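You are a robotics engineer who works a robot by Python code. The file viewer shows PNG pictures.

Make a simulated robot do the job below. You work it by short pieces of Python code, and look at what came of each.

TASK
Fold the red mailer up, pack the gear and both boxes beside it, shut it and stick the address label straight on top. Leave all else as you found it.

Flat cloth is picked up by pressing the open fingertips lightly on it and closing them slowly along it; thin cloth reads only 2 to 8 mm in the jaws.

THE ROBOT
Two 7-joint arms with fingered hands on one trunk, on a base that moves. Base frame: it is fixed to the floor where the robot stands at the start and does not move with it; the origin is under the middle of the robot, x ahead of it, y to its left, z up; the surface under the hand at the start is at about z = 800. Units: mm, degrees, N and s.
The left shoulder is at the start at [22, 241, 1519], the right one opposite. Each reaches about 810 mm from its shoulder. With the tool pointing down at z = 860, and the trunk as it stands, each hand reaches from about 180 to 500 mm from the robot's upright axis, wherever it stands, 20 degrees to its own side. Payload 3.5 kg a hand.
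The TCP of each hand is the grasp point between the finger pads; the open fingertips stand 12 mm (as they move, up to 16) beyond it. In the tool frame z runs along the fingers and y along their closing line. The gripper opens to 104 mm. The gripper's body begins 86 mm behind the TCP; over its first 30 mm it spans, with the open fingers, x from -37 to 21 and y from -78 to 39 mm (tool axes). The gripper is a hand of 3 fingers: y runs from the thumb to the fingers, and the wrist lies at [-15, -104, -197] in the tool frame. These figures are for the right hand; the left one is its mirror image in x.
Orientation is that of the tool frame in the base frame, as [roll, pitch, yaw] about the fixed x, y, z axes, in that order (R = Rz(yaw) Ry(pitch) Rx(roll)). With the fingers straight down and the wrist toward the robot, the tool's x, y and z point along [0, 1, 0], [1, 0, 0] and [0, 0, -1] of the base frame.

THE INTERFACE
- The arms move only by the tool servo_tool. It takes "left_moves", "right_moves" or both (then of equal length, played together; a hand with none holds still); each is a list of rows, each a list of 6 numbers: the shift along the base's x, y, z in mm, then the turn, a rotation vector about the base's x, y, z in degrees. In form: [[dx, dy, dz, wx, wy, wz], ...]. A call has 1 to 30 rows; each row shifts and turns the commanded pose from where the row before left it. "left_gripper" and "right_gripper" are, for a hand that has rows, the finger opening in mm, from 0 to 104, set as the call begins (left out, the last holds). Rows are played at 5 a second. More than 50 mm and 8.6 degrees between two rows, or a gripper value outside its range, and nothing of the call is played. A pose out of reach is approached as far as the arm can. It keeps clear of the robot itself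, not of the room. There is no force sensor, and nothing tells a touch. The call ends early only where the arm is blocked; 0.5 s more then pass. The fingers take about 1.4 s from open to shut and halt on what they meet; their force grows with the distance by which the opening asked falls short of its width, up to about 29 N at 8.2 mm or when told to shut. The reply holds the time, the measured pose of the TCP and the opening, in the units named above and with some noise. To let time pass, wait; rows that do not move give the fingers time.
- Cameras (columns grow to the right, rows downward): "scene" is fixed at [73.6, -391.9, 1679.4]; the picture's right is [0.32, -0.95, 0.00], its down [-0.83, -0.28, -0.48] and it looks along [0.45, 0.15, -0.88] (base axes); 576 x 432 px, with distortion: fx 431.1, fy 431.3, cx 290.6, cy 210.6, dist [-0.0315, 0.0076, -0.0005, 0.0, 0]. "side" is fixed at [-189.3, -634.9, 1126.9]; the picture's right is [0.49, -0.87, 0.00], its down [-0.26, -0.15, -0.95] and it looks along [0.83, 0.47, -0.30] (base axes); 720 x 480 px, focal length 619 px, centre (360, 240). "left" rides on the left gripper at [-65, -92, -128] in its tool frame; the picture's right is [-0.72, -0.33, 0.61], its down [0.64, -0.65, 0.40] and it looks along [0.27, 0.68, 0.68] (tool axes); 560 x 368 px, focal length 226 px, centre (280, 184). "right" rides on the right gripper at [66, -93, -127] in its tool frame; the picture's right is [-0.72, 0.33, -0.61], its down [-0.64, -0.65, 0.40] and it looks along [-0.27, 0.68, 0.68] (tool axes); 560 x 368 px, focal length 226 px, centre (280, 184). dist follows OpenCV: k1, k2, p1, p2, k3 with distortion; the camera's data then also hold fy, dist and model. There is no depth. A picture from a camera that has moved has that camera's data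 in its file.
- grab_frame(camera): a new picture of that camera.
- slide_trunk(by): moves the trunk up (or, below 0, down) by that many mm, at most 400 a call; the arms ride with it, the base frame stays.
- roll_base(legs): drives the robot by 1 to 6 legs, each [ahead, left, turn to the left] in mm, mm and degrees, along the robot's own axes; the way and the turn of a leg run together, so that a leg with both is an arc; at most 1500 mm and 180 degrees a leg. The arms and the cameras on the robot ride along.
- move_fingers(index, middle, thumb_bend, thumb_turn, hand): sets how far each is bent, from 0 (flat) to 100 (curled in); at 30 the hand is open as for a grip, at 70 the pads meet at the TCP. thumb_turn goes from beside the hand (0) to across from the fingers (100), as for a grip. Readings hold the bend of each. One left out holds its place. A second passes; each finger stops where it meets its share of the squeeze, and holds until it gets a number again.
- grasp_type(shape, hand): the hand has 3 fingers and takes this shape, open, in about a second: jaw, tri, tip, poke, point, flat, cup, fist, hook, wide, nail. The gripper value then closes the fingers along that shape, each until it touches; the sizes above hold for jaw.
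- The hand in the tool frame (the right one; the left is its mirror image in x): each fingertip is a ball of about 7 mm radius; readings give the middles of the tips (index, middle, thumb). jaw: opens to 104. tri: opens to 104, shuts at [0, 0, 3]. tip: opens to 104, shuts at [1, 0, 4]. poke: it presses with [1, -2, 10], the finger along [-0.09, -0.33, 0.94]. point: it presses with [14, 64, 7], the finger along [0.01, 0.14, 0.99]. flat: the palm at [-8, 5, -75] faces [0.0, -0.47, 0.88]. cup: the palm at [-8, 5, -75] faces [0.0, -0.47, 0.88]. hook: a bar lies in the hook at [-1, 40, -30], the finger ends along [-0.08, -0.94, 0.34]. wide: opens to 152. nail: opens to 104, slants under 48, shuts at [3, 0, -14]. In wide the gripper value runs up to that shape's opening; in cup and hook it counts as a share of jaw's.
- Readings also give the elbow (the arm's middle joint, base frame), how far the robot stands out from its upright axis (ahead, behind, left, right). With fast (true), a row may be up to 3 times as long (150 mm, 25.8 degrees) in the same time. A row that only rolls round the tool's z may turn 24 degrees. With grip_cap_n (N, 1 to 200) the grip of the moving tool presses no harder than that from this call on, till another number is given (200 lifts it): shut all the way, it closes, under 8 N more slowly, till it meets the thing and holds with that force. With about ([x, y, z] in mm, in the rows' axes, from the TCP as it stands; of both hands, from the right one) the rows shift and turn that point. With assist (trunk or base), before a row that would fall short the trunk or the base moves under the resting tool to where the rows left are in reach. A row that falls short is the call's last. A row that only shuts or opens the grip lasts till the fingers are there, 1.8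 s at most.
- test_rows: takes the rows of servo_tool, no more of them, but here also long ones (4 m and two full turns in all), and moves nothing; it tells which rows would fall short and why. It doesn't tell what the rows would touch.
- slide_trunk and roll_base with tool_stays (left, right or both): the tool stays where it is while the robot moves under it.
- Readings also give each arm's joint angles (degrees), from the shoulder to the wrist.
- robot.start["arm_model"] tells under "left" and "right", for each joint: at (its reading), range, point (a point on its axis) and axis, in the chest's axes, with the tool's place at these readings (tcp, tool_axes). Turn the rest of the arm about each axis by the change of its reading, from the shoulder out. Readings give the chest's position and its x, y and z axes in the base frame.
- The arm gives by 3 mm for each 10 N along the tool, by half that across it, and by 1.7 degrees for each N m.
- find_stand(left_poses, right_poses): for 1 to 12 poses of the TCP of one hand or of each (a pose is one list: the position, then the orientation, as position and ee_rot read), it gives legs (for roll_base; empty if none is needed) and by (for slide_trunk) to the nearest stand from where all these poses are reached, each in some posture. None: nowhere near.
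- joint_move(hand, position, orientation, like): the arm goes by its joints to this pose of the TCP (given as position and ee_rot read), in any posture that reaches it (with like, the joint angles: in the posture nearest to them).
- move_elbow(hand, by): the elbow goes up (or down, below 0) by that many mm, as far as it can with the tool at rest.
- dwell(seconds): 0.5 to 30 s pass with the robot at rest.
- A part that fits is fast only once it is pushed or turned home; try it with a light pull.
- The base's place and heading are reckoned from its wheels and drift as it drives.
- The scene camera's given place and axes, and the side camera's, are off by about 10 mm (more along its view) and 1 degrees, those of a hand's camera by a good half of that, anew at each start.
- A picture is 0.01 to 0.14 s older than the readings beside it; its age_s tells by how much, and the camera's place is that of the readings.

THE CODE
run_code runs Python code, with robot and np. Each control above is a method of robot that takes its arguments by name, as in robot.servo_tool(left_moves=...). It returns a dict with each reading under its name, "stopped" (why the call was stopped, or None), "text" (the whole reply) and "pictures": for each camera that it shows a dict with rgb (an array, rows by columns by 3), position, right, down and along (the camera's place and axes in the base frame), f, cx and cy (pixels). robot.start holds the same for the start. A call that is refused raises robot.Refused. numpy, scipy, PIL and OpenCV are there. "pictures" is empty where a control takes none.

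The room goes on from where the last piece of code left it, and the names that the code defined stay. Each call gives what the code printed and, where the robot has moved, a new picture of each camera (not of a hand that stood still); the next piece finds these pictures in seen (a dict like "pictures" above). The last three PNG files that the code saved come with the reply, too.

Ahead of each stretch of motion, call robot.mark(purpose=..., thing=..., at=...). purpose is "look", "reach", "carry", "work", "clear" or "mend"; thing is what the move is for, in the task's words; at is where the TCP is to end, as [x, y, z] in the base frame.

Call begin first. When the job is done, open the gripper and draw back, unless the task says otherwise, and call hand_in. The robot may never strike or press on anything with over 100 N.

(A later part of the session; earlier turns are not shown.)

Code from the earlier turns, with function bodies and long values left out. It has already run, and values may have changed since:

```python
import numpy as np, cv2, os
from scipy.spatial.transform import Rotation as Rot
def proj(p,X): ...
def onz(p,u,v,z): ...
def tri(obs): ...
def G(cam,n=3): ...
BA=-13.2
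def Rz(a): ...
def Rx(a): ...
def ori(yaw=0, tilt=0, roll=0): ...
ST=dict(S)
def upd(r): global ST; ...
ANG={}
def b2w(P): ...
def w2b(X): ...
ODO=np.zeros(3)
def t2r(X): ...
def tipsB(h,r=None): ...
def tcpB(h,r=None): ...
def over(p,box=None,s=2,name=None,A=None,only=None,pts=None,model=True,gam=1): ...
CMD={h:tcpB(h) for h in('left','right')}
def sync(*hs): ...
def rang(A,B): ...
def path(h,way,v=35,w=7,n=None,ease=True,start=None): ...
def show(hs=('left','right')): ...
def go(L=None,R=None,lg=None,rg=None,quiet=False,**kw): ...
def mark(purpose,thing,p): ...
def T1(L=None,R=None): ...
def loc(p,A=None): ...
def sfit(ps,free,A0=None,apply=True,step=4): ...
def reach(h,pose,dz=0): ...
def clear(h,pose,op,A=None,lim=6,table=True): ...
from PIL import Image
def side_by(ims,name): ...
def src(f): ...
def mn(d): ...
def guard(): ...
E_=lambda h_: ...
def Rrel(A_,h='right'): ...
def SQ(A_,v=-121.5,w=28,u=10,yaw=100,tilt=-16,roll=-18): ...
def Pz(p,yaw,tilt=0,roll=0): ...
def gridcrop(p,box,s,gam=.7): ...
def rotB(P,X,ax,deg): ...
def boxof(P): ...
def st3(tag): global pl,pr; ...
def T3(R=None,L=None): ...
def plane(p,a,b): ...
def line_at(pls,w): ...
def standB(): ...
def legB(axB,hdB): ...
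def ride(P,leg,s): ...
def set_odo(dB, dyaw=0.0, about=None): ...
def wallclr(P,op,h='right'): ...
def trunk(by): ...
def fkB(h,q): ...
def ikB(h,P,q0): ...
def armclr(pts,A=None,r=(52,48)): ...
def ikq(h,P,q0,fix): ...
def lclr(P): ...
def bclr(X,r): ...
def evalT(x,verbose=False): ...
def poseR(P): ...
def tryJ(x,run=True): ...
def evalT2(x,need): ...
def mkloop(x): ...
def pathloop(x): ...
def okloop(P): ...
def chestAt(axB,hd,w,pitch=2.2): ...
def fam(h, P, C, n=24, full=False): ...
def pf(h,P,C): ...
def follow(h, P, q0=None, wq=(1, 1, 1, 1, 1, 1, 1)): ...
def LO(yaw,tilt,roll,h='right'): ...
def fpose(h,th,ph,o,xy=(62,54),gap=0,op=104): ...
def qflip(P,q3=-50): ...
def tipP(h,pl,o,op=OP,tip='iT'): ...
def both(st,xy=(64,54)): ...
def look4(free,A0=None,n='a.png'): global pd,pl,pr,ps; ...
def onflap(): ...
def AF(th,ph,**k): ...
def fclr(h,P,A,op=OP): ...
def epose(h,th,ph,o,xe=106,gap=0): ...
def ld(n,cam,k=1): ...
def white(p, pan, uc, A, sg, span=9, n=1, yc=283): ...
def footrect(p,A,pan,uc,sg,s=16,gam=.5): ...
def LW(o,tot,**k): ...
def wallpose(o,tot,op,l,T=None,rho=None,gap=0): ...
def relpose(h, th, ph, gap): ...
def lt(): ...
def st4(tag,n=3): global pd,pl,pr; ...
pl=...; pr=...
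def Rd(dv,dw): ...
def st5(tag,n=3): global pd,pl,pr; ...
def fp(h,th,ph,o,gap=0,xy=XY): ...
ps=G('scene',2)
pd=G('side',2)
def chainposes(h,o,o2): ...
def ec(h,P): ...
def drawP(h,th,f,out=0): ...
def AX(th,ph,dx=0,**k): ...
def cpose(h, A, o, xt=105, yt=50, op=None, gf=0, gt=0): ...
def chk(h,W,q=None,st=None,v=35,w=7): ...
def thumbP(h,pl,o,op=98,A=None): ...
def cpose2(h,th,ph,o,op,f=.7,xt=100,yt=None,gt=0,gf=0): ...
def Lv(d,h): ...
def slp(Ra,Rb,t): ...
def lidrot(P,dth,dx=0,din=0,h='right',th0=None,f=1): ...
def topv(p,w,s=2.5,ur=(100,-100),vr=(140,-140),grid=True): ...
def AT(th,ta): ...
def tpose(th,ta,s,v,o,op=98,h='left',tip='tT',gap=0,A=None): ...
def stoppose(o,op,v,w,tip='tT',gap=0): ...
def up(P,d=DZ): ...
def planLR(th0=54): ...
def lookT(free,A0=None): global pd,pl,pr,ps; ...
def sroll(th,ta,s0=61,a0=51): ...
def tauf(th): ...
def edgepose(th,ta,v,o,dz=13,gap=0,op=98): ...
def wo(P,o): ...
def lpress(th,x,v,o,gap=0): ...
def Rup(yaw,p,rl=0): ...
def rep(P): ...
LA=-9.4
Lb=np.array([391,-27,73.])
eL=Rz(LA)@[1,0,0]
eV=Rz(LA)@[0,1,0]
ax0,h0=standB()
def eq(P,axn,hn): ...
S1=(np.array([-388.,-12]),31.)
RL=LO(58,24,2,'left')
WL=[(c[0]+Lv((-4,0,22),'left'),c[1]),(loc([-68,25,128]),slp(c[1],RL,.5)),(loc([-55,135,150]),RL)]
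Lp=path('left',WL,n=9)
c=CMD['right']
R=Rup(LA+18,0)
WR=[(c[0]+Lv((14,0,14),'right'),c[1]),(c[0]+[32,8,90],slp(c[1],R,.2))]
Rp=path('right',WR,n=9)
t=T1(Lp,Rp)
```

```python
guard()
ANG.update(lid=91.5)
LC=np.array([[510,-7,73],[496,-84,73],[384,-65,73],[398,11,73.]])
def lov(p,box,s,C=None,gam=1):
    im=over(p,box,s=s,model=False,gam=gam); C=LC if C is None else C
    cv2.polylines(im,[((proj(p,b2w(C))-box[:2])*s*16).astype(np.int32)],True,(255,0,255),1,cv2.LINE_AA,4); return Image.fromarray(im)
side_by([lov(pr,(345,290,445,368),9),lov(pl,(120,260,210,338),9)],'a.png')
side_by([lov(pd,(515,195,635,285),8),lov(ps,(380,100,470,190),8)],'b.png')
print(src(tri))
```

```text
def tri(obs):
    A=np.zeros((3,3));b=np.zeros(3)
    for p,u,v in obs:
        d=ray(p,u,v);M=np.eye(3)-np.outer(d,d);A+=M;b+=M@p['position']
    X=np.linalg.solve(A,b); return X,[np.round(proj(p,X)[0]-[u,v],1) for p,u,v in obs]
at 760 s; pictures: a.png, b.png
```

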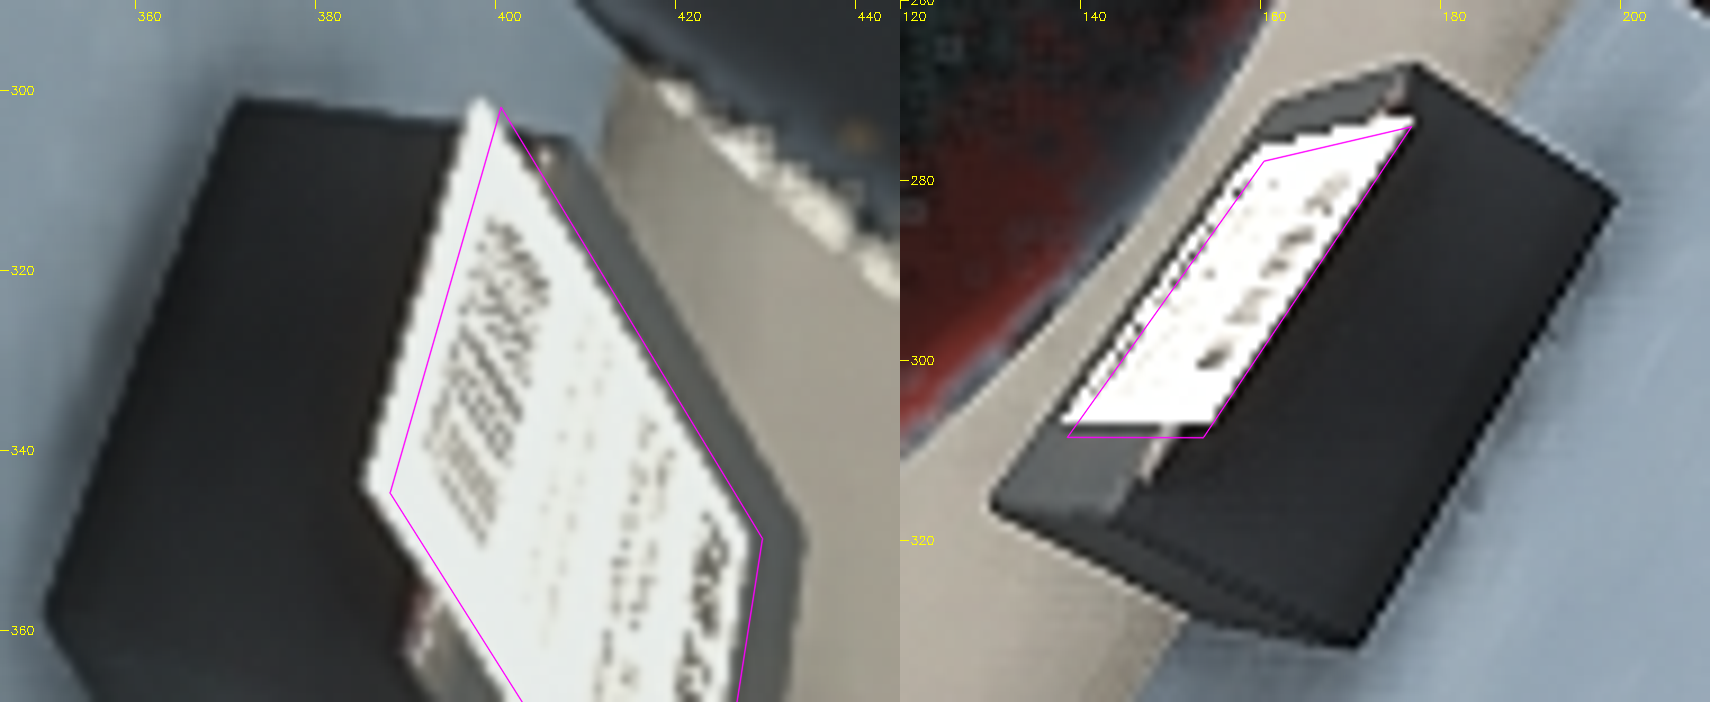

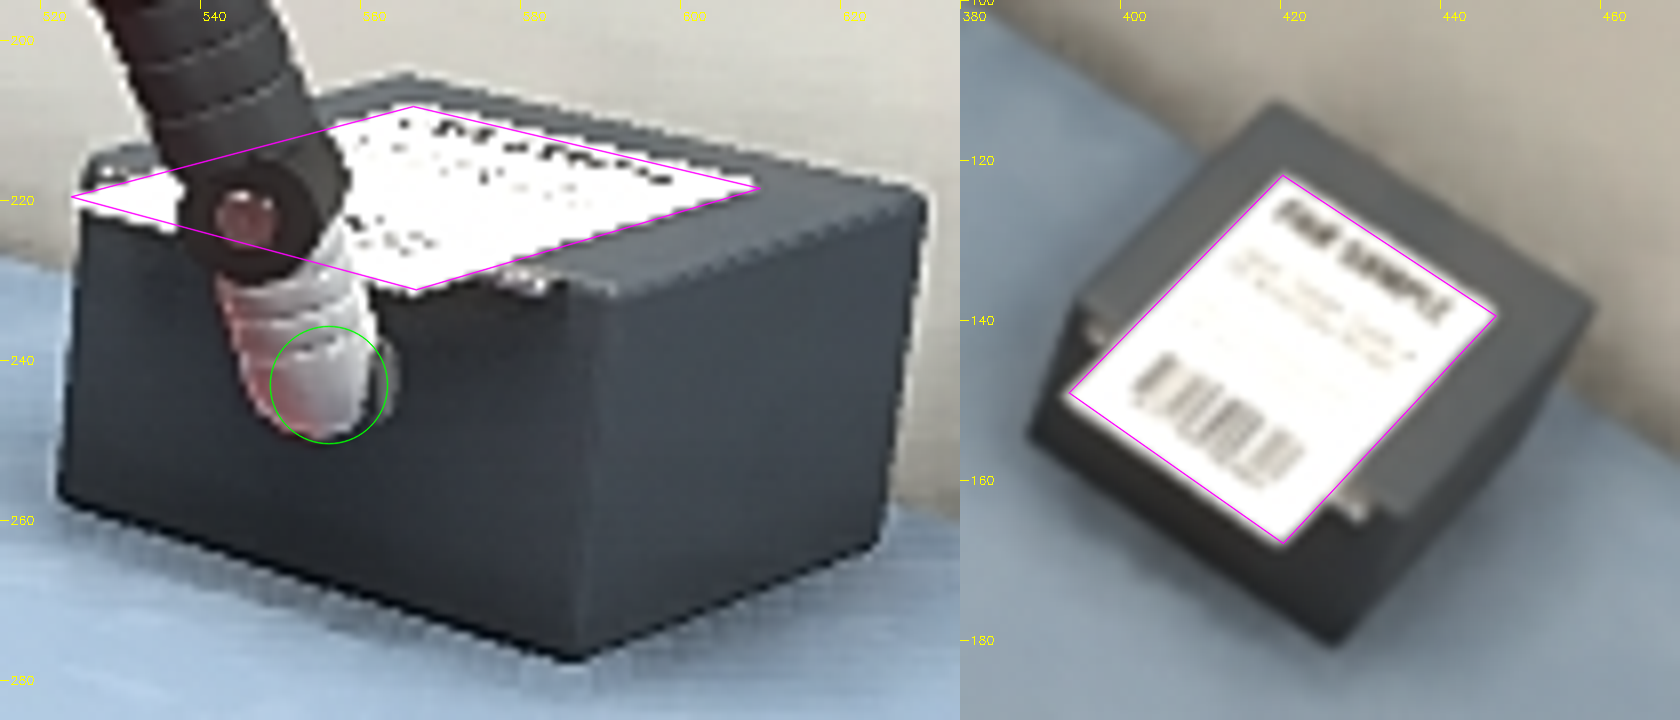

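```python
guard()
leg=legB(*S1); print(leg)
print([ride(CMD['left'],leg,s)[0][0].round() for s in(.3,.6,1)],ride(CMD['left'],leg,1)[1].round())
mark('reach','address label',CMD['right'][0])
r=upd(robot.roll_base(legs=[list(map(float,leg))],tool_stays='right')); print(r['stopped'])
cr=CMD['right']; sync(); print('right moved',(CMD['right'][0]-cr[0]).round(1),round(rang(cr[1],CMD['right'][1]),2)); show(['left','right']); print(standB())
pr=G('right'); pl=G('left'); pd=G('side'); ps=G('scene')
A_=sfit([ps,pd],['du','dv','yaw'],apply=False); B_=sfit([pr,pl],['du','dv','yaw'],apply=False)
side_by([Image.fromarray(over(pl,s=1.6,gam=.7)),Image.fromarray(over(pr,s=1.6,gam=.7))],'b.png')
```

```text
[50.443568985965996, 22.461725855659296, 35.1]
[array([-68., 131., 150.]), array([-92., 201., 150.]), array([-142.,  286.,  150.])] [-388.  -12.]
None
right moved [-1.1 -5.6 -0.5] 0.42
left tcp [-139.22  284.68  149.4 ] ytr [-36.91  23.88  -2.19] err [0. 0. 0.] 0.0 open 96.9 q [3.2, 32.9, -10.5, 120.4, -103.5, 63.9, 135.2]
   tips [[-100.6, 247.8, 168.3], [-90.0, 262.0, 167.3], [-180.0, 315.3, 123.9]] tool [[-6.1, 56.1, 4.4], [11.6, 55.7, 4.7], [0.1, -57.0, 2.6]] [32.0, 32.0, 33.0, 98.0]
right tcp [  82.15 -126.31  145.2 ] ytr [95.45 -7.67 -4.84] err [0. 0. 0.] 0.0 open 96.9 q [52.0, 86.5, -71.1, 120.4, 90.3, -44.1, -38.9]
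   tips [[70.9, -71.1, 133.8], [87.3, -67.3, 134.6], [88.1, -184.9, 151.0]] tool [[6.3, 57.1, 3.3], [-10.5, 59.1, 3.6], [-0.2, -59.1, 2.1]] [31.0, 30.0, 35.0, 97.0]
chest [-366.15    4.71  477.6 ] pitch 4.2 t 765.4
(array([-389.51,  -12.31]), np.float64(30.7))
{'du': -36.9, 'dv': -86.5, 'yaw': -13.8} cost 1875 -> 1848
{'du': -36.6, 'dv': -88.2, 'yaw': -13.5} cost 281 -> 188
at 770 s; pictures: scene, right, left, side, b.png
```

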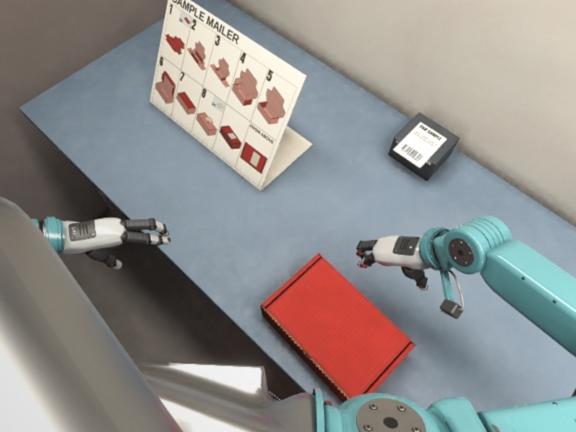

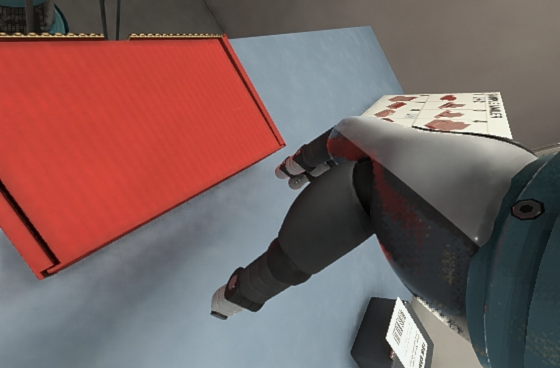

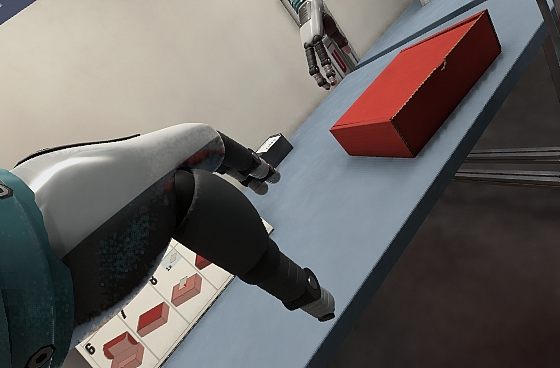

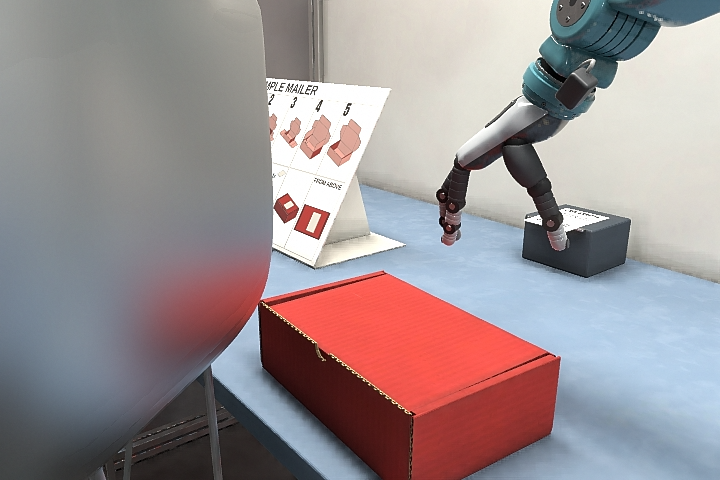

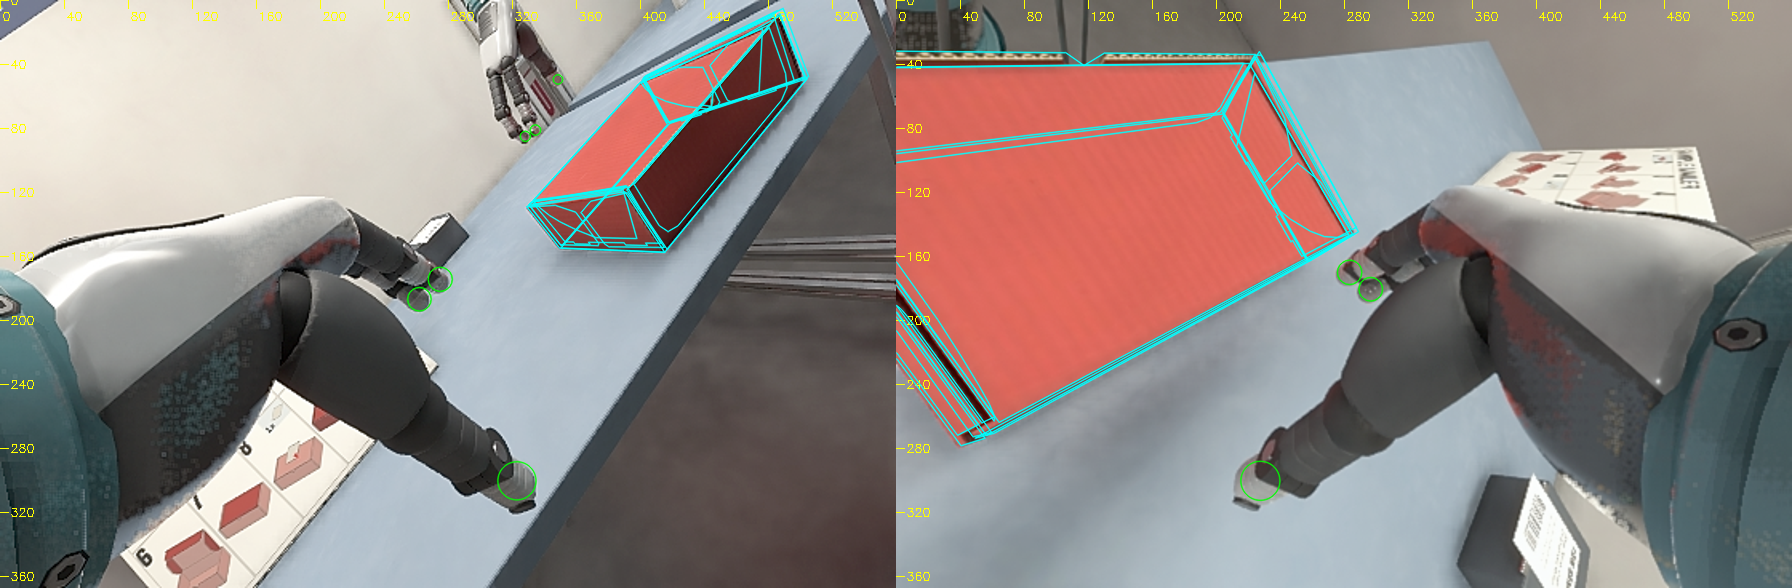

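```python
guard()
set_odo([-0.2,1.7],-0.2,about=loc([0,0,0])); ANG.update(du=-36.8,dv=-86.4,yaw=-13.7)
YO=16; RP=Rup(LA+YO,0); PP=(Lb+eL*8+eV*(-3),RP)
c=CMD['right']; pre=(PP[0]-RP[:,2]*62+[0,0,6],RP)
WR=[(np.array([190,-85,140.]),slp(c[1],RP,.5)),(PP[0]-RP[:,2]*105+[0,0,25],slp(c[1],RP,.9)),pre]
Rp=path('right',WR,w=7.5); print(len(Rp))
for x in chk('right',WR+[PP]): print(x)
print([clear('right',P,104 if k<3 else 34,lim=30) for k,P in enumerate(Rp)],round(reach('right',PP)))
r=follow('right',Rp); print([fkB('right',x[0])[1][3].round().tolist() for x in r[::4]])
print(T1(None,Rp+path('right',[PP],start=pre,n=3)))
```

```text
18
([61, 64, -77, 114, 47, -71, -53], 'e', 0.0, 'dq', 6, 'q6', 48)
([61, 48, -91, 91, 13, -62, -73], 'e', 0.0, 'dq', 5, 'q6', 62)
([60, 43, -94, 76, 4, -52, -75], 'e', 0.0, 'dq', 8, 'q6', 52)
([63, 34, -94, 53, 10, -38, -81], 'e', 0.0, 'dq', 13, 'q6', 38)
[{}, {}, {}, {}, {}, {}, {}, {}, {}, {}, {}, {}, {}, {}, {}, {}, {}, {}] 545
[[-37.0, -425.0, 447.0], [-7.0, -391.0, 420.0], [20.0, -344.0, 394.0], [33.0, -300.0, 368.0], [36.0, -264.0, 345.0]]
every row is in reach
at 772 s; pictures: scene, side
```

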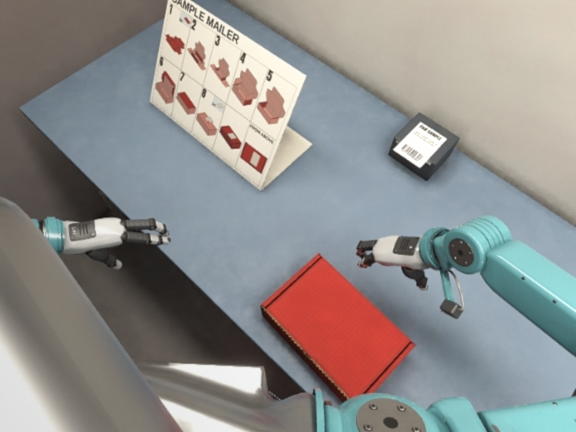

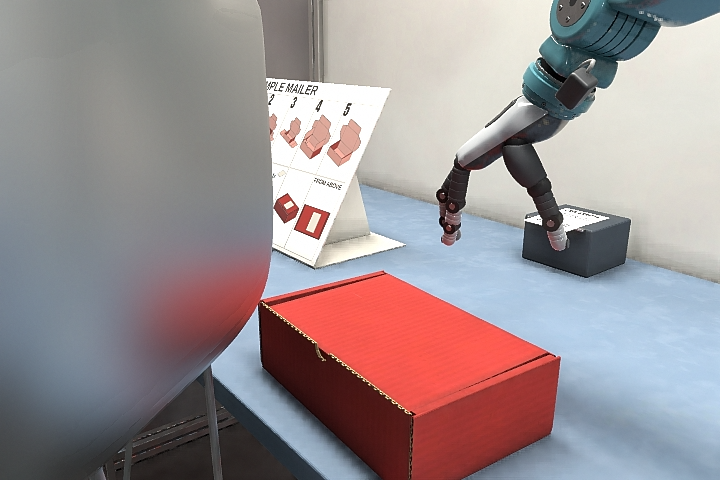

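```python
guard()
mark('reach','address label',pre[0])
go(None,Rp,rg=34)
pr=G('right'); pl=G('left'); pd=G('side'); ps=G('scene')
lov(pr,(120,60,440,300),4).save('a.png')
side_by([lov(pd,(470,180,640,300),5.5),lov(ps,(350,95,470,215),5.5)],'b.png')
```

```text
right tcp [336.91 -38.59  79.  ] ytr [-173.5  -89.7   -0. ] err [ 0.1 -0.2  0. ] 0.32 open 34.6 q [59.3, 43.7, -92.4, 76.6, 4.2, -51.7, -76.9]
   tips [[341.1, -43.8, 55.1], [338.5, -27.5, 54.7], [339.5, -38.4, 102.9]] tool [[5.7, 23.9, 3.7], [-10.8, 24.3, 3.0], [0.1, -23.9, 2.5]] [57.0, 57.0, 57.0, 100.0]
chest [-365.11    4.24  476.5 ] pitch 4.2 t 776.8
at 777 s; pictures: scene, right, side, a.png, b.png
```

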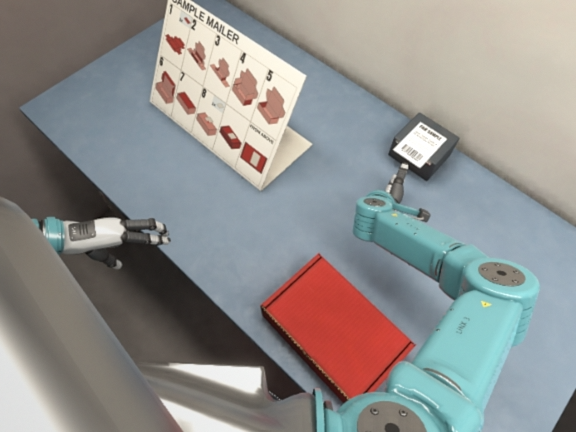

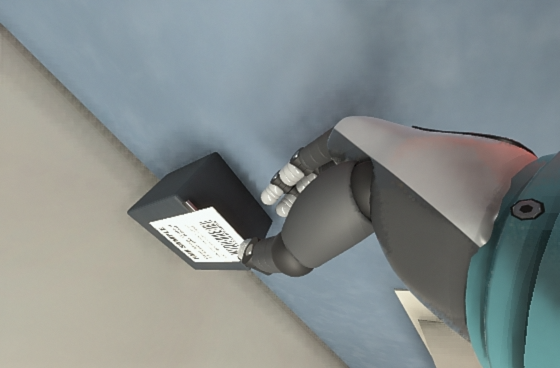

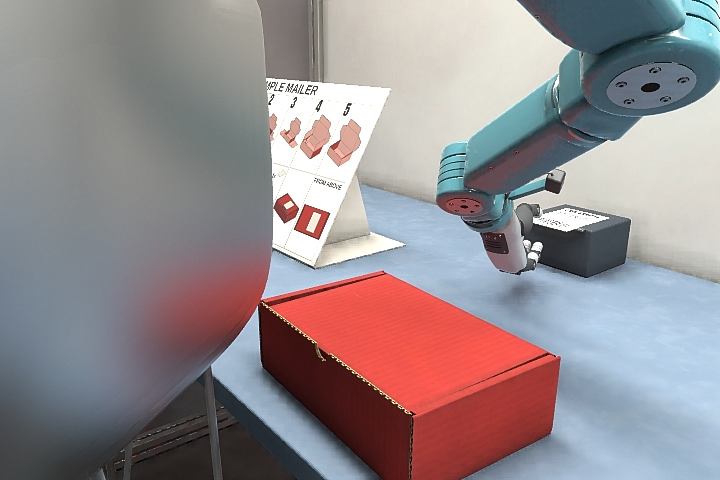

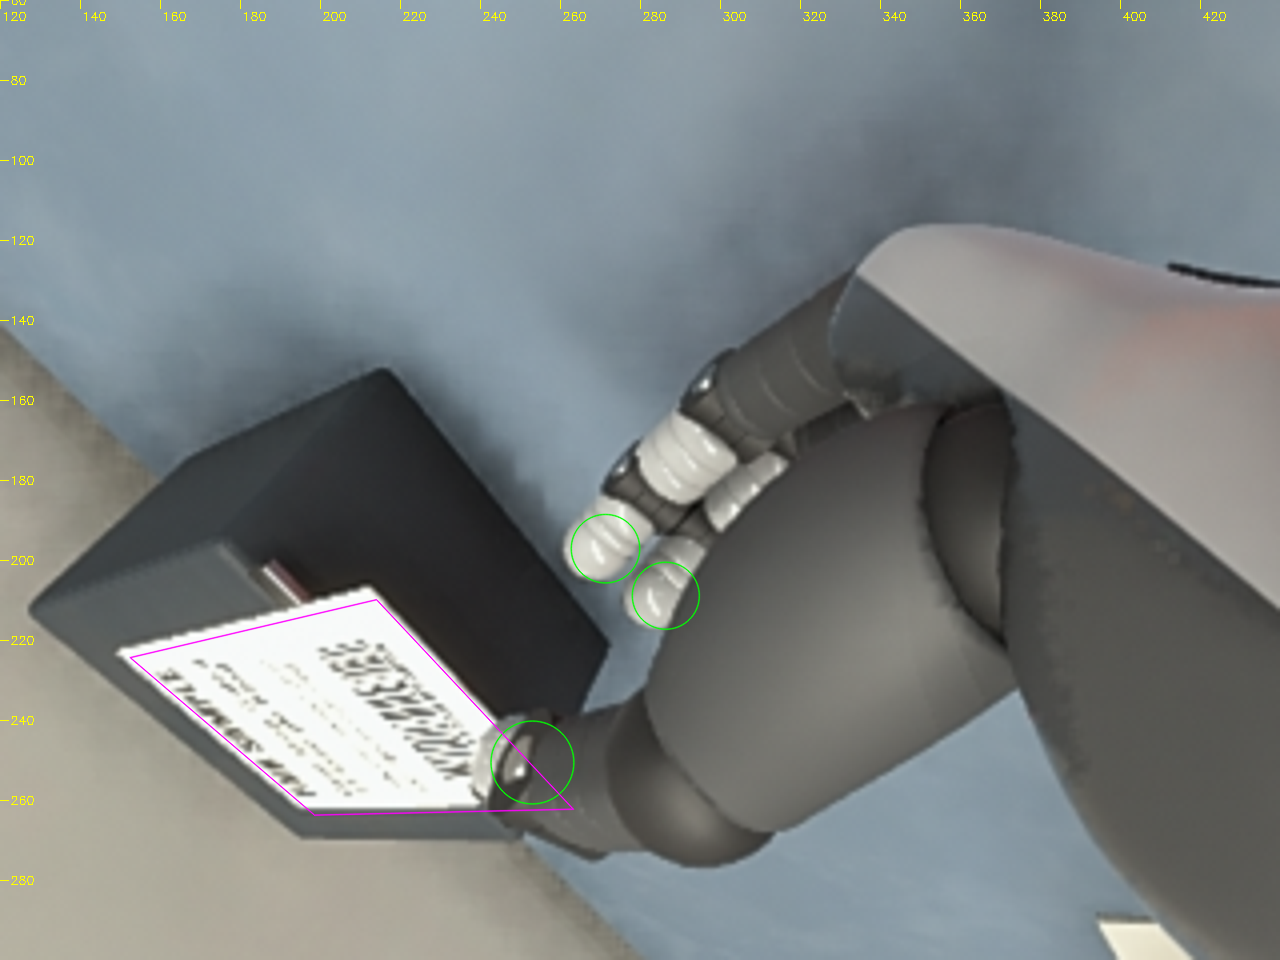

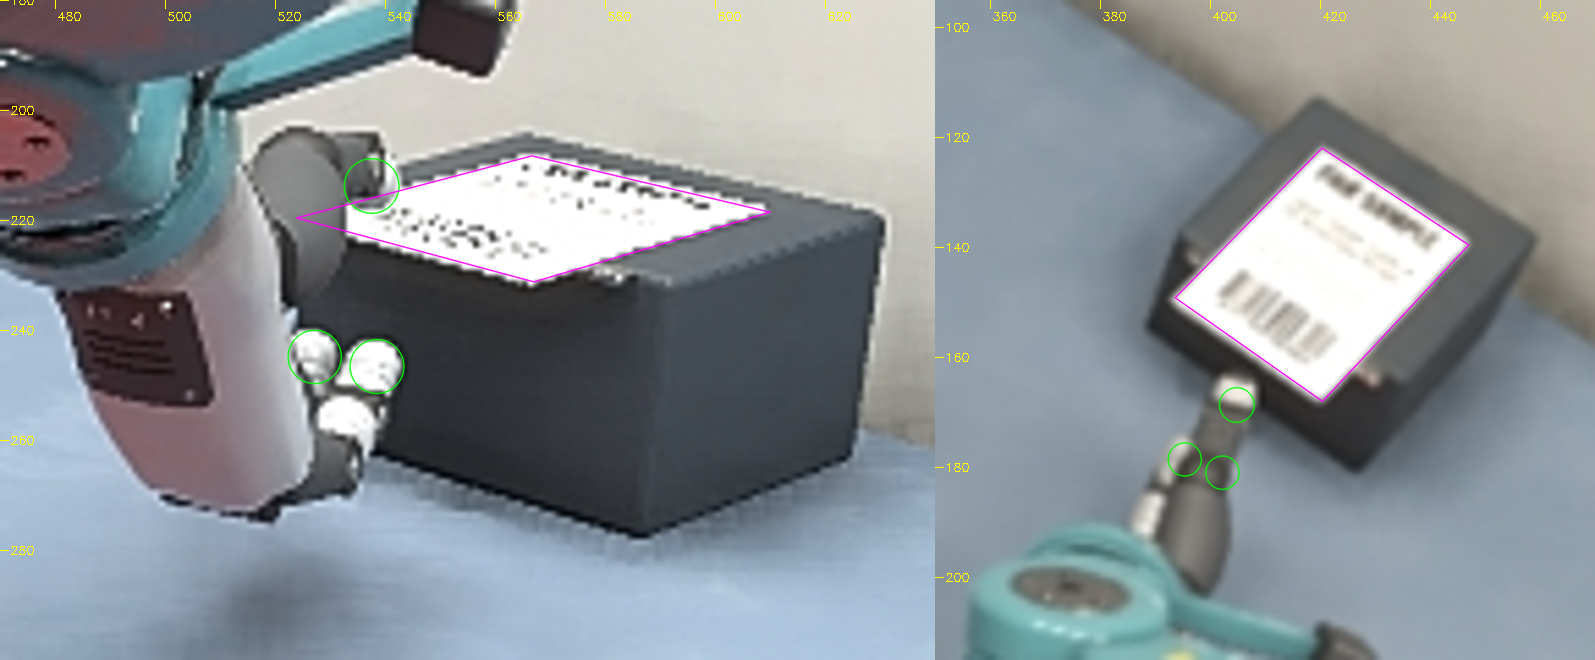

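```python
guard()
for nm,obs in dict(BR=[(pr,212.3,206.8),(pd,566.5,231.6),(ps,420.3,168.2)],TR=[(pr,149.3,222.8),(pd,609.5,218.5),(ps,447,139.5)],TL=[(pr,197,262.3),(pd,566.5,208.2),(ps,420.3,121.8)],bar=[(pr,187,201),(pd,582.5,230.6),(ps,429.7,164)],hold=[(pr,175.5,195.5),(pd,591,231.5),(ps,434.5,164.5)],foot=[(pr,216,151.8),(pd,586.5,278),(ps,426.7,181)]).items():
    X,e=tri(obs); X2,_=tri([obs[0],obs[2]]); X3,_=tri(obs[1:]); print(nm,w2b(X).round(1),e,w2b(X2).round(1),w2b(X3).round(1))
for z in(70,71,72,73): print(z,[w2b(onz(pr,u,v,801+z)).round(1) for u,v in[(212.3,206.8),(149.3,222.8),(197,262.3)]])
```

```text
BR [383.1 -66.   72.5] [array([1.6, 1.6]), array([0.9, 0.1]), array([0.3, 0.3])] [385.6 -66.2  70.5] [383.1 -65.1  72.7]
TR [494.2 -85.4  74.1] [array([1.9, 1.1]), array([ 1. , -0.3]), array([0.3, 0.4])] [495.3 -85.9  73.9] [495.3 -83.9  73.2]
TL [510.5  -7.7  72.7] [array([1. , 0.9]), array([0.6, 0.2]), array([0.3, 0.1])] [512.   -7.9  71.7] [509.8  -7.   73.2]
bar [406.2 -80.5  71.7] [array([2.5, 3. ]), array([1.2, 0.3]), array([0.6, 0.6])] [410.6 -80.8  68.3] [407.  -78.5  71.7]
hold [411.4 -90.6  71.7] [array([2.6, 2.6]), array([0.9, 0. ]), array([0.7, 0.6])] [414.1 -91.1  69.7] [412.6 -88.7  71.1]
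foot [413.6 -91.7  -0.6] [array([1.7, 1.6]), array([ 1. , -0.1]), array([0.3, 0.5])] [417.4 -92.2  -4.1] [414.7 -90.2  -1.4]
70 [array([387.2, -66.9,  70. ]), array([506.7, -86.8,  70. ]), array([518.2,  -6.9,  70. ])]
71 [array([385.6, -67.3,  71. ]), array([503.9, -87. ,  71. ]), array([515.2,  -7.9,  71. ])]
72 [array([383.9, -67.7,  72. ]), array([501. , -87.2,  72. ]), array([512.3,  -8.9,  72. ])]
73 [array([382.2, -68.2,  73. ]), array([498.1, -87.4,  73. ]), array([509.3,  -9.9,  73. ])]
at 777 s; pictures: none, as the robot has not moved
```

```python
guard()
LC=np.array([[511,-8,72.3],[497,-86,72.3],[384,-67,72.3],[397.5,10.5,72.3]]); Lb=(LC[2]+LC[3])/2
YO=14; RP=Rup(LA+YO,0); PP=(Lb+eL*6.3+eV*(-2),RP)
Rp=path('right',[(PP[0]-RP[:,2]*22+[0,0,.5],RP),PP],n=6)
mark('reach','address label',PP[0])
go(None,Rp)
pr=G('right'); pd=G('side'); ps=G('scene')
side_by([lov(pr,(170,130,350,290),5),lov(pd,(490,185,640,290),5.5)],'a.png')
print([( (t-Lb)@eL).round(1) for t in tipsB('right')])
```

```text
right tcp [396.85 -32.24  72.7 ] ytr [-175.3  -89.8    0. ] err [ 0.21 -0.98  0.4 ] 0.22 open 34.6 q [61.6, 33.6, -91.6, 52.6, 10.1, -39.6, -82.6]
   tips [[400.9, -37.6, 48.8], [398.9, -21.2, 48.4], [399.4, -32.1, 96.6]] tool [[5.7, 23.9, 3.7], [-10.8, 24.3, 3.0], [0.1, -23.9, 2.5]] [57.0, 57.0, 57.0, 100.0]
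chest [-365.11    4.24  476.5 ] pitch 4.2 t 778.5
[np.float64(11.6), np.float64(6.9), np.float64(9.2)]
at 779 s; pictures: scene, right, side, a.png
```

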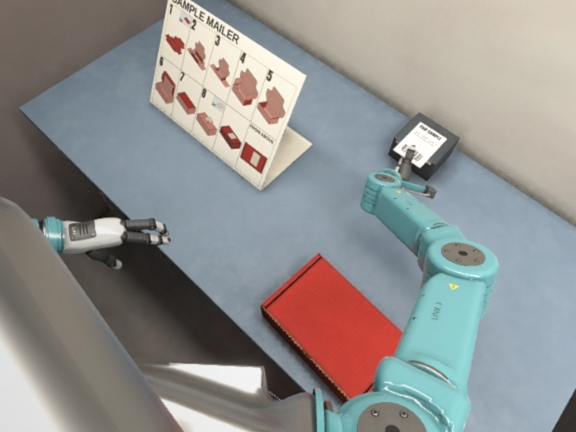

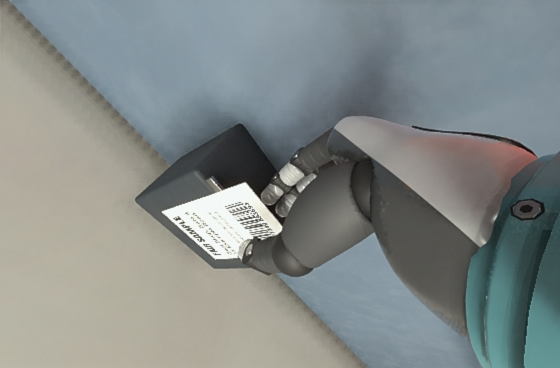

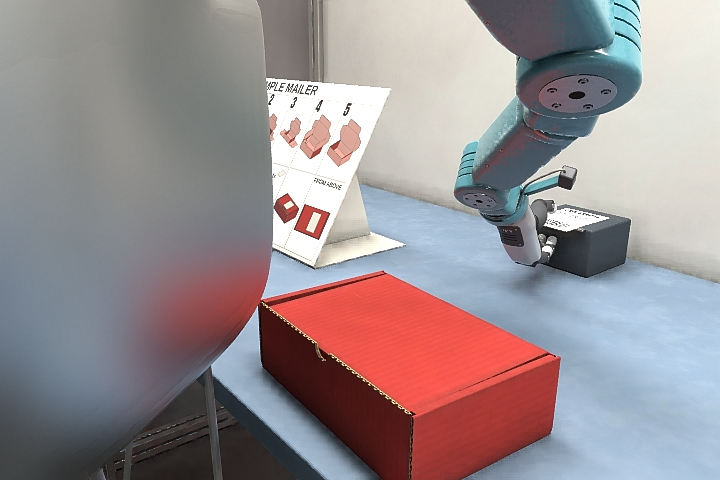

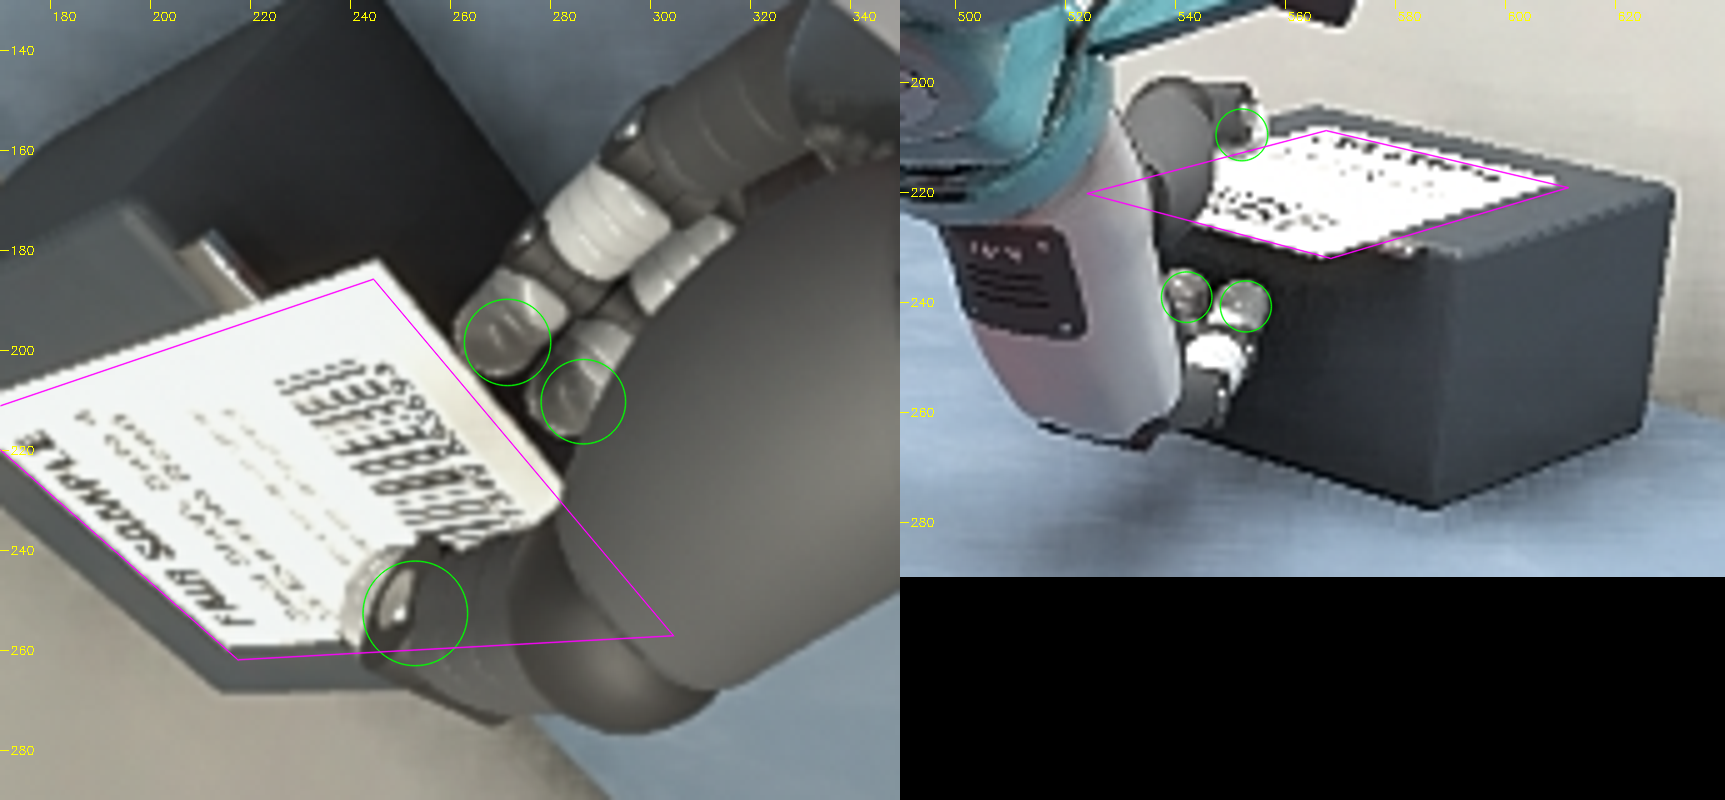

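```python
guard()
P=(CMD['right'][0]+[0,0,-.7],CMD['right'][1])
mark('reach','address label',P[0])
r=go(None,[P,P,P,P],rg=0,grip_cap_n=12); print(r['text'][:600])
pr=G('right'); pd=G('side'); ps=G('scene')
side_by([lov(pr,(140,130,350,290),4.5),lov(pd,(490,185,640,290),5.5)],'a.png')
```

```text
code11:53: UserWarning: Gimbal lock detected. Setting third angle to zero since it is not possible to uniquely determine all angles.
  if not quiet: show([h for h,x in(('left',L),('right',R)) if x])
right tcp [398.23 -32.01  73.  ] ytr [-175.2  -90.     0. ] err [ 1.59 -0.76  1.4 ] 0.2 open 0.0 q [61.6, 33.5, -91.5, 52.3, 10.0, -39.5, -82.6]
   tips [[402.7, -36.9, 69.4], [399.9, -20.8, 66.6], [401.2, -32.2, 78.7]] tool [[5.2, 3.6, 4.0], [-11.0, 6.4, 2.6], [0.4, -5.7, 2.9]] [71.0, 71.0, 70.0, 100.0]
chest [-365.43    4.27  476.6 ] pitch 4.2 t 780.9
clock: 780.9
left_position: [272.9, -25.7, 950.2]
left_ee_rot: [156.1, 2.0, 38.8]
left_opening: 96.9
left_shape: jaw
left_bend: [32.0, 32.0, 33.0, 98.0]
left_fingertips: [[-6.1, 56.1, 4.4], [11.6, 55.7, 4.7], [0.1, -57.0, 2.6]]
left_joint angles: [3.2, 32.9, -10.5, 120.5, -103.5, 63.9, 135.3]
left_elbow: [-92.3, 148.5, 1019.4]
right_position: [722.2, -458.8, 874.0]
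right_ee_rot: [-90.0, 0.0, -98.4]
right_opening: 0.0
right_shape: jaw
right_bend: [71.0, 71.0, 70.0, 100.0]
right_fingertips: [[5.2, 3.6, 4.0], [-11.0, 6.4, 2.6], [0.4, -5.7, 2.9]]
right_joint angles: [61.6, 33.5, -91.5, 52.3, 10.0,
at 781 s; pictures: scene, right, side, a.png
```

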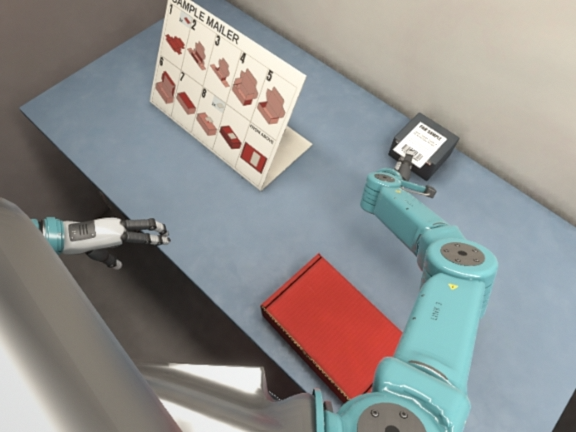

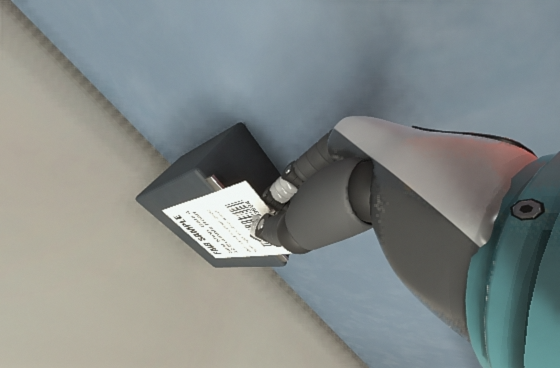

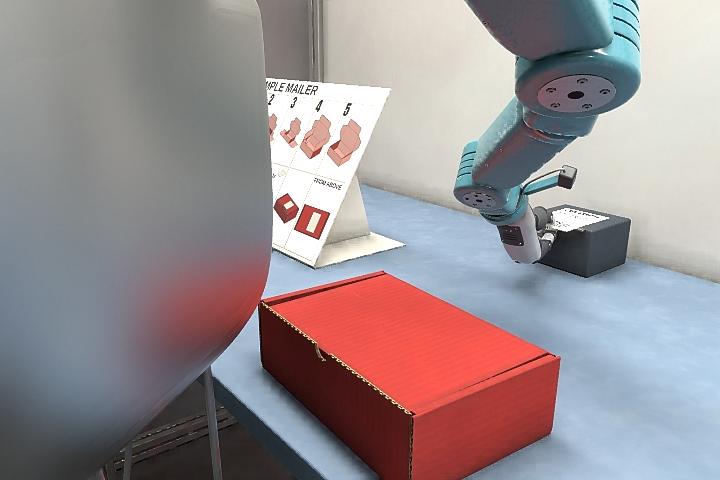

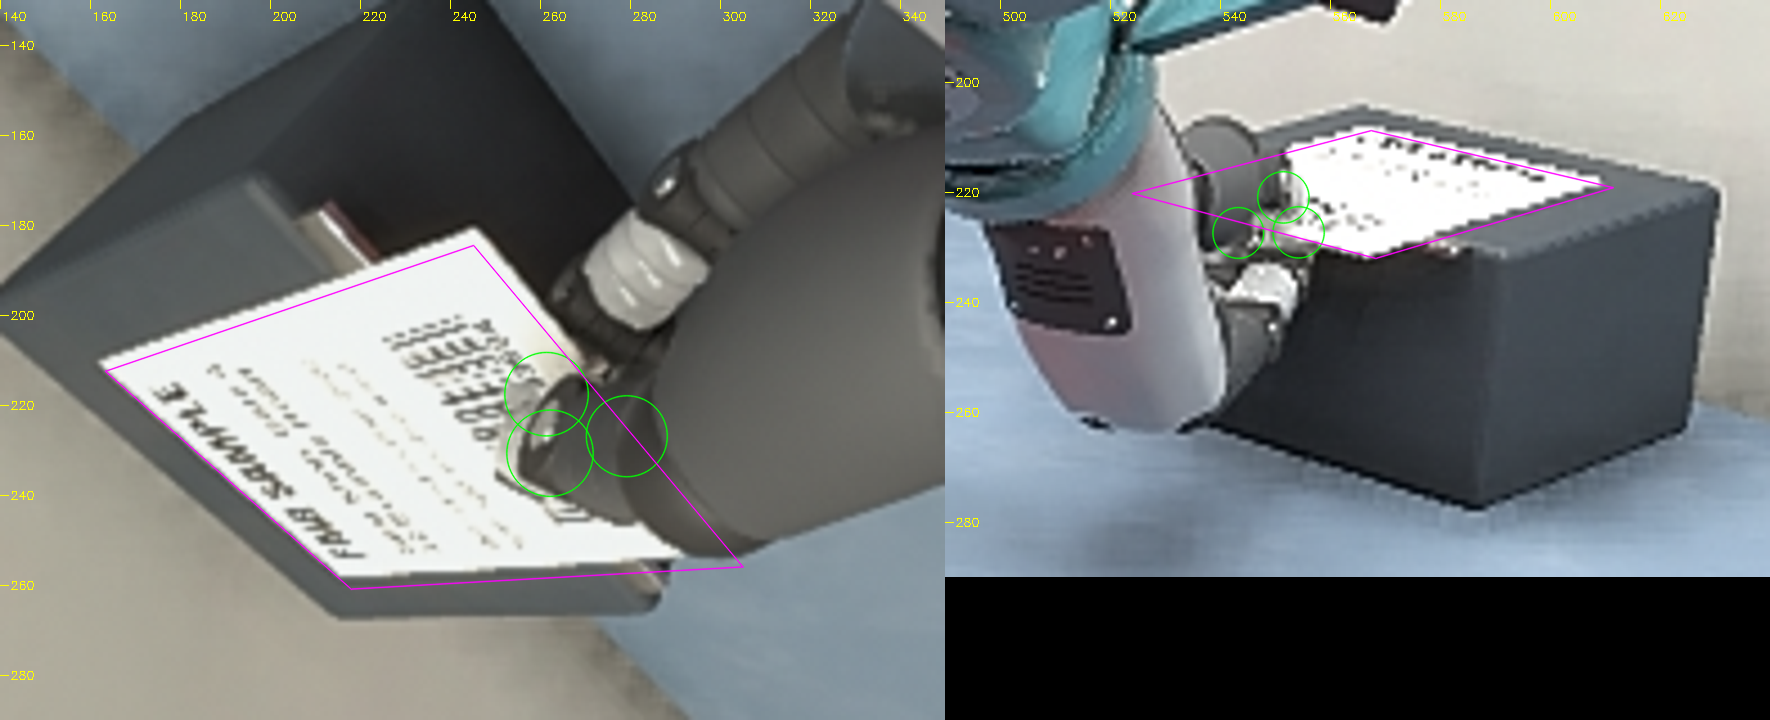

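```python
guard()
import warnings; warnings.filterwarnings('ignore')
c=CMD['right']; Lrel=(LC-tcpB('right')[0])@tcpB('right')[1]; print(Lrel.round(1))
P=(c[0]-eL*16+[0,0,7],c[1])
mark('carry','address label',P[0])
go(None,path('right',[P],n=5))
pr=G('right'); pd=G('side'); ps=G('scene')
def Lnow(): p,R=tcpB('right'); return p+Lrel@R.T
side_by([lov(pr,(120,110,350,290),4,Lnow()),lov(pd,(490,185,640,290),5.5,Lnow())],'a.png')
```

```text
[[-14.5   0.7 114.4]
 [ 62.1   0.7  93.9]
 [ 33.7   0.7 -17.1]
 [-42.4   0.7   2.8]]
right tcp [381.97 -29.67  77.7 ] ytr [-175.1  -89.9   -0. ] err [ 1.11 -1.03 -0.9 ] 0.32 open 0.0 q [61.4, 36.3, -91.4, 60.0, 8.9, -44.3, -81.3]
   tips [[387.0, -35.7, 72.4], [384.4, -18.3, 71.1], [384.9, -29.8, 82.4]] tool [[6.4, 5.3, 4.5], [-11.1, 6.6, 3.4], [0.4, -4.7, 2.9]] [70.0, 70.0, 70.0, 100.0]
chest [-364.9     4.19  476.5 ] pitch 4.2 t 782.4
at 782 s; pictures: scene, right, side, a.png
```

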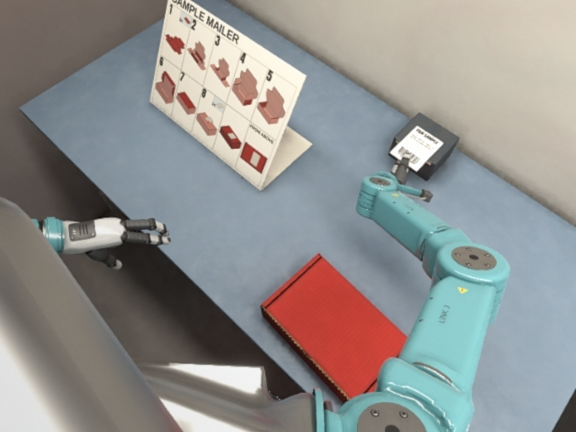

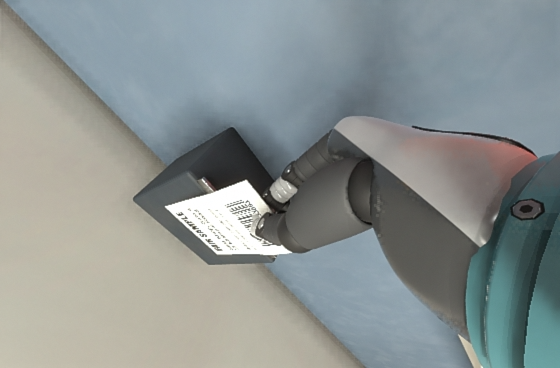

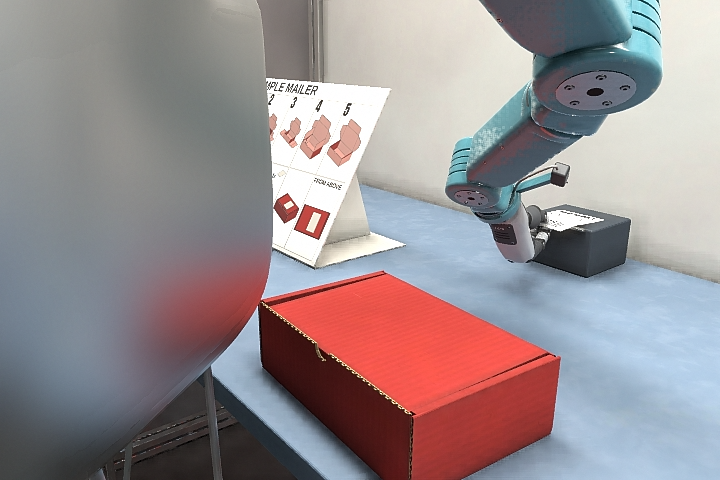

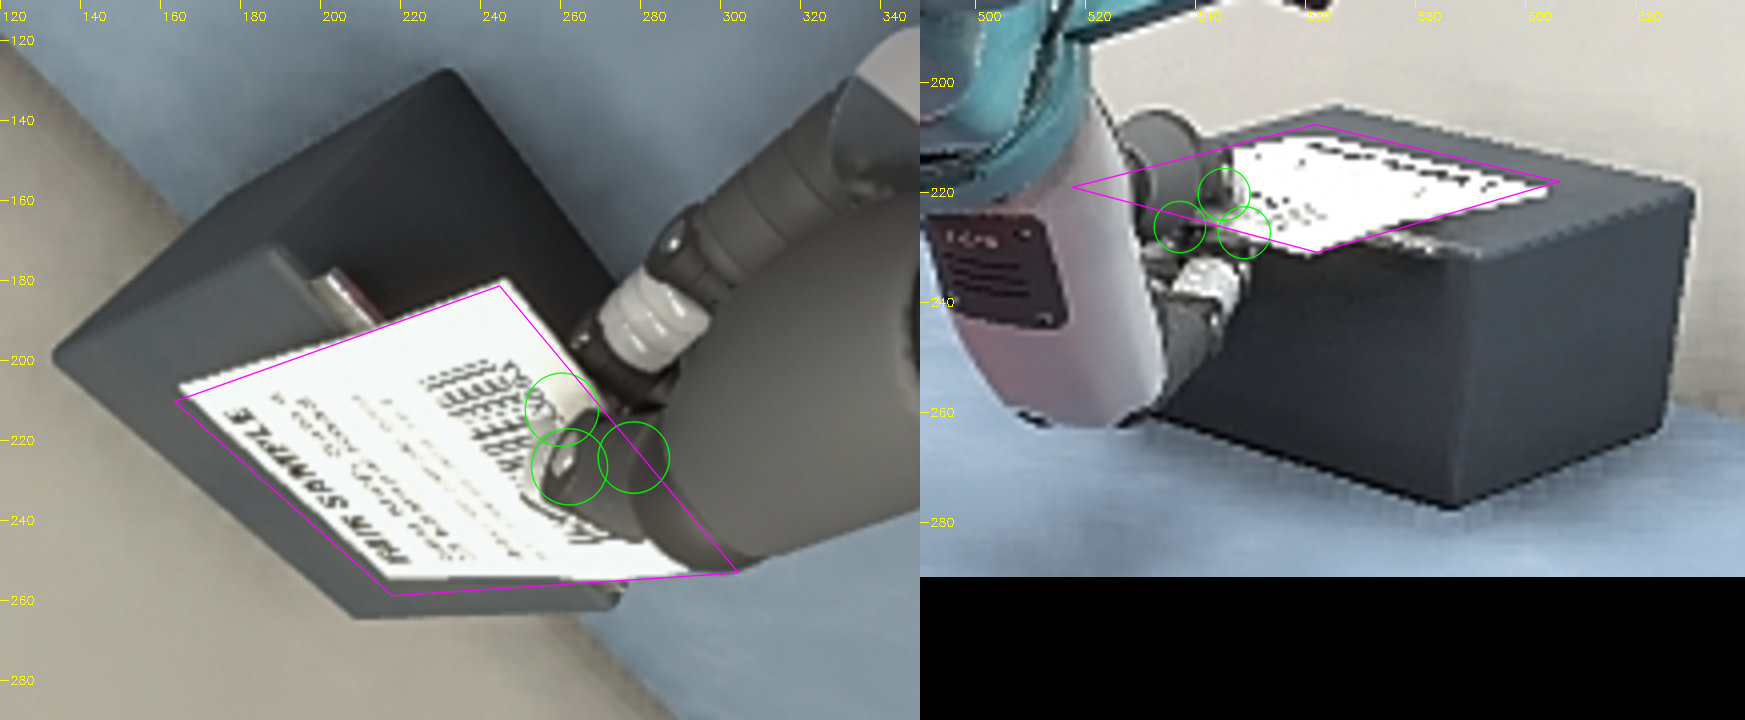

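```python
guard()
c=CMD['right']
W=[(c[0]-eL*40+[0,0,20],c[1]),(c[0]-eL*125+[0,0,62],c[1])]
mark('carry','address label',W[-1][0])
go(None,path('right',W,n=8))
pr=G('right'); pd=G('side'); ps=G('scene')
side_by([lov(pr,(120,110,350,290),4,Lnow()),lov(pd,(430,160,640,290),4.5,Lnow())],'a.png')
```

```text
right tcp [255.71  -9.87 141.6 ] ytr [-175.2  -89.8   -0. ] err [-1.82 -1.65  1.  ] 0.28 open 0.0 q [61.9, 47.0, -91.9, 102.0, 6.4, -75.2, -76.4]
   tips [[259.4, -14.8, 136.5], [257.9, 0.4, 135.7], [258.6, -10.0, 146.3]] tool [[5.2, 5.1, 3.3], [-10.1, 5.9, 3.1], [0.4, -4.7, 2.9]] [71.0, 71.0, 70.0, 100.0]
chest [-365.21    4.21  476.9 ] pitch 4.2 t 784.5
at 784 s; pictures: scene, right, side, a.png
```

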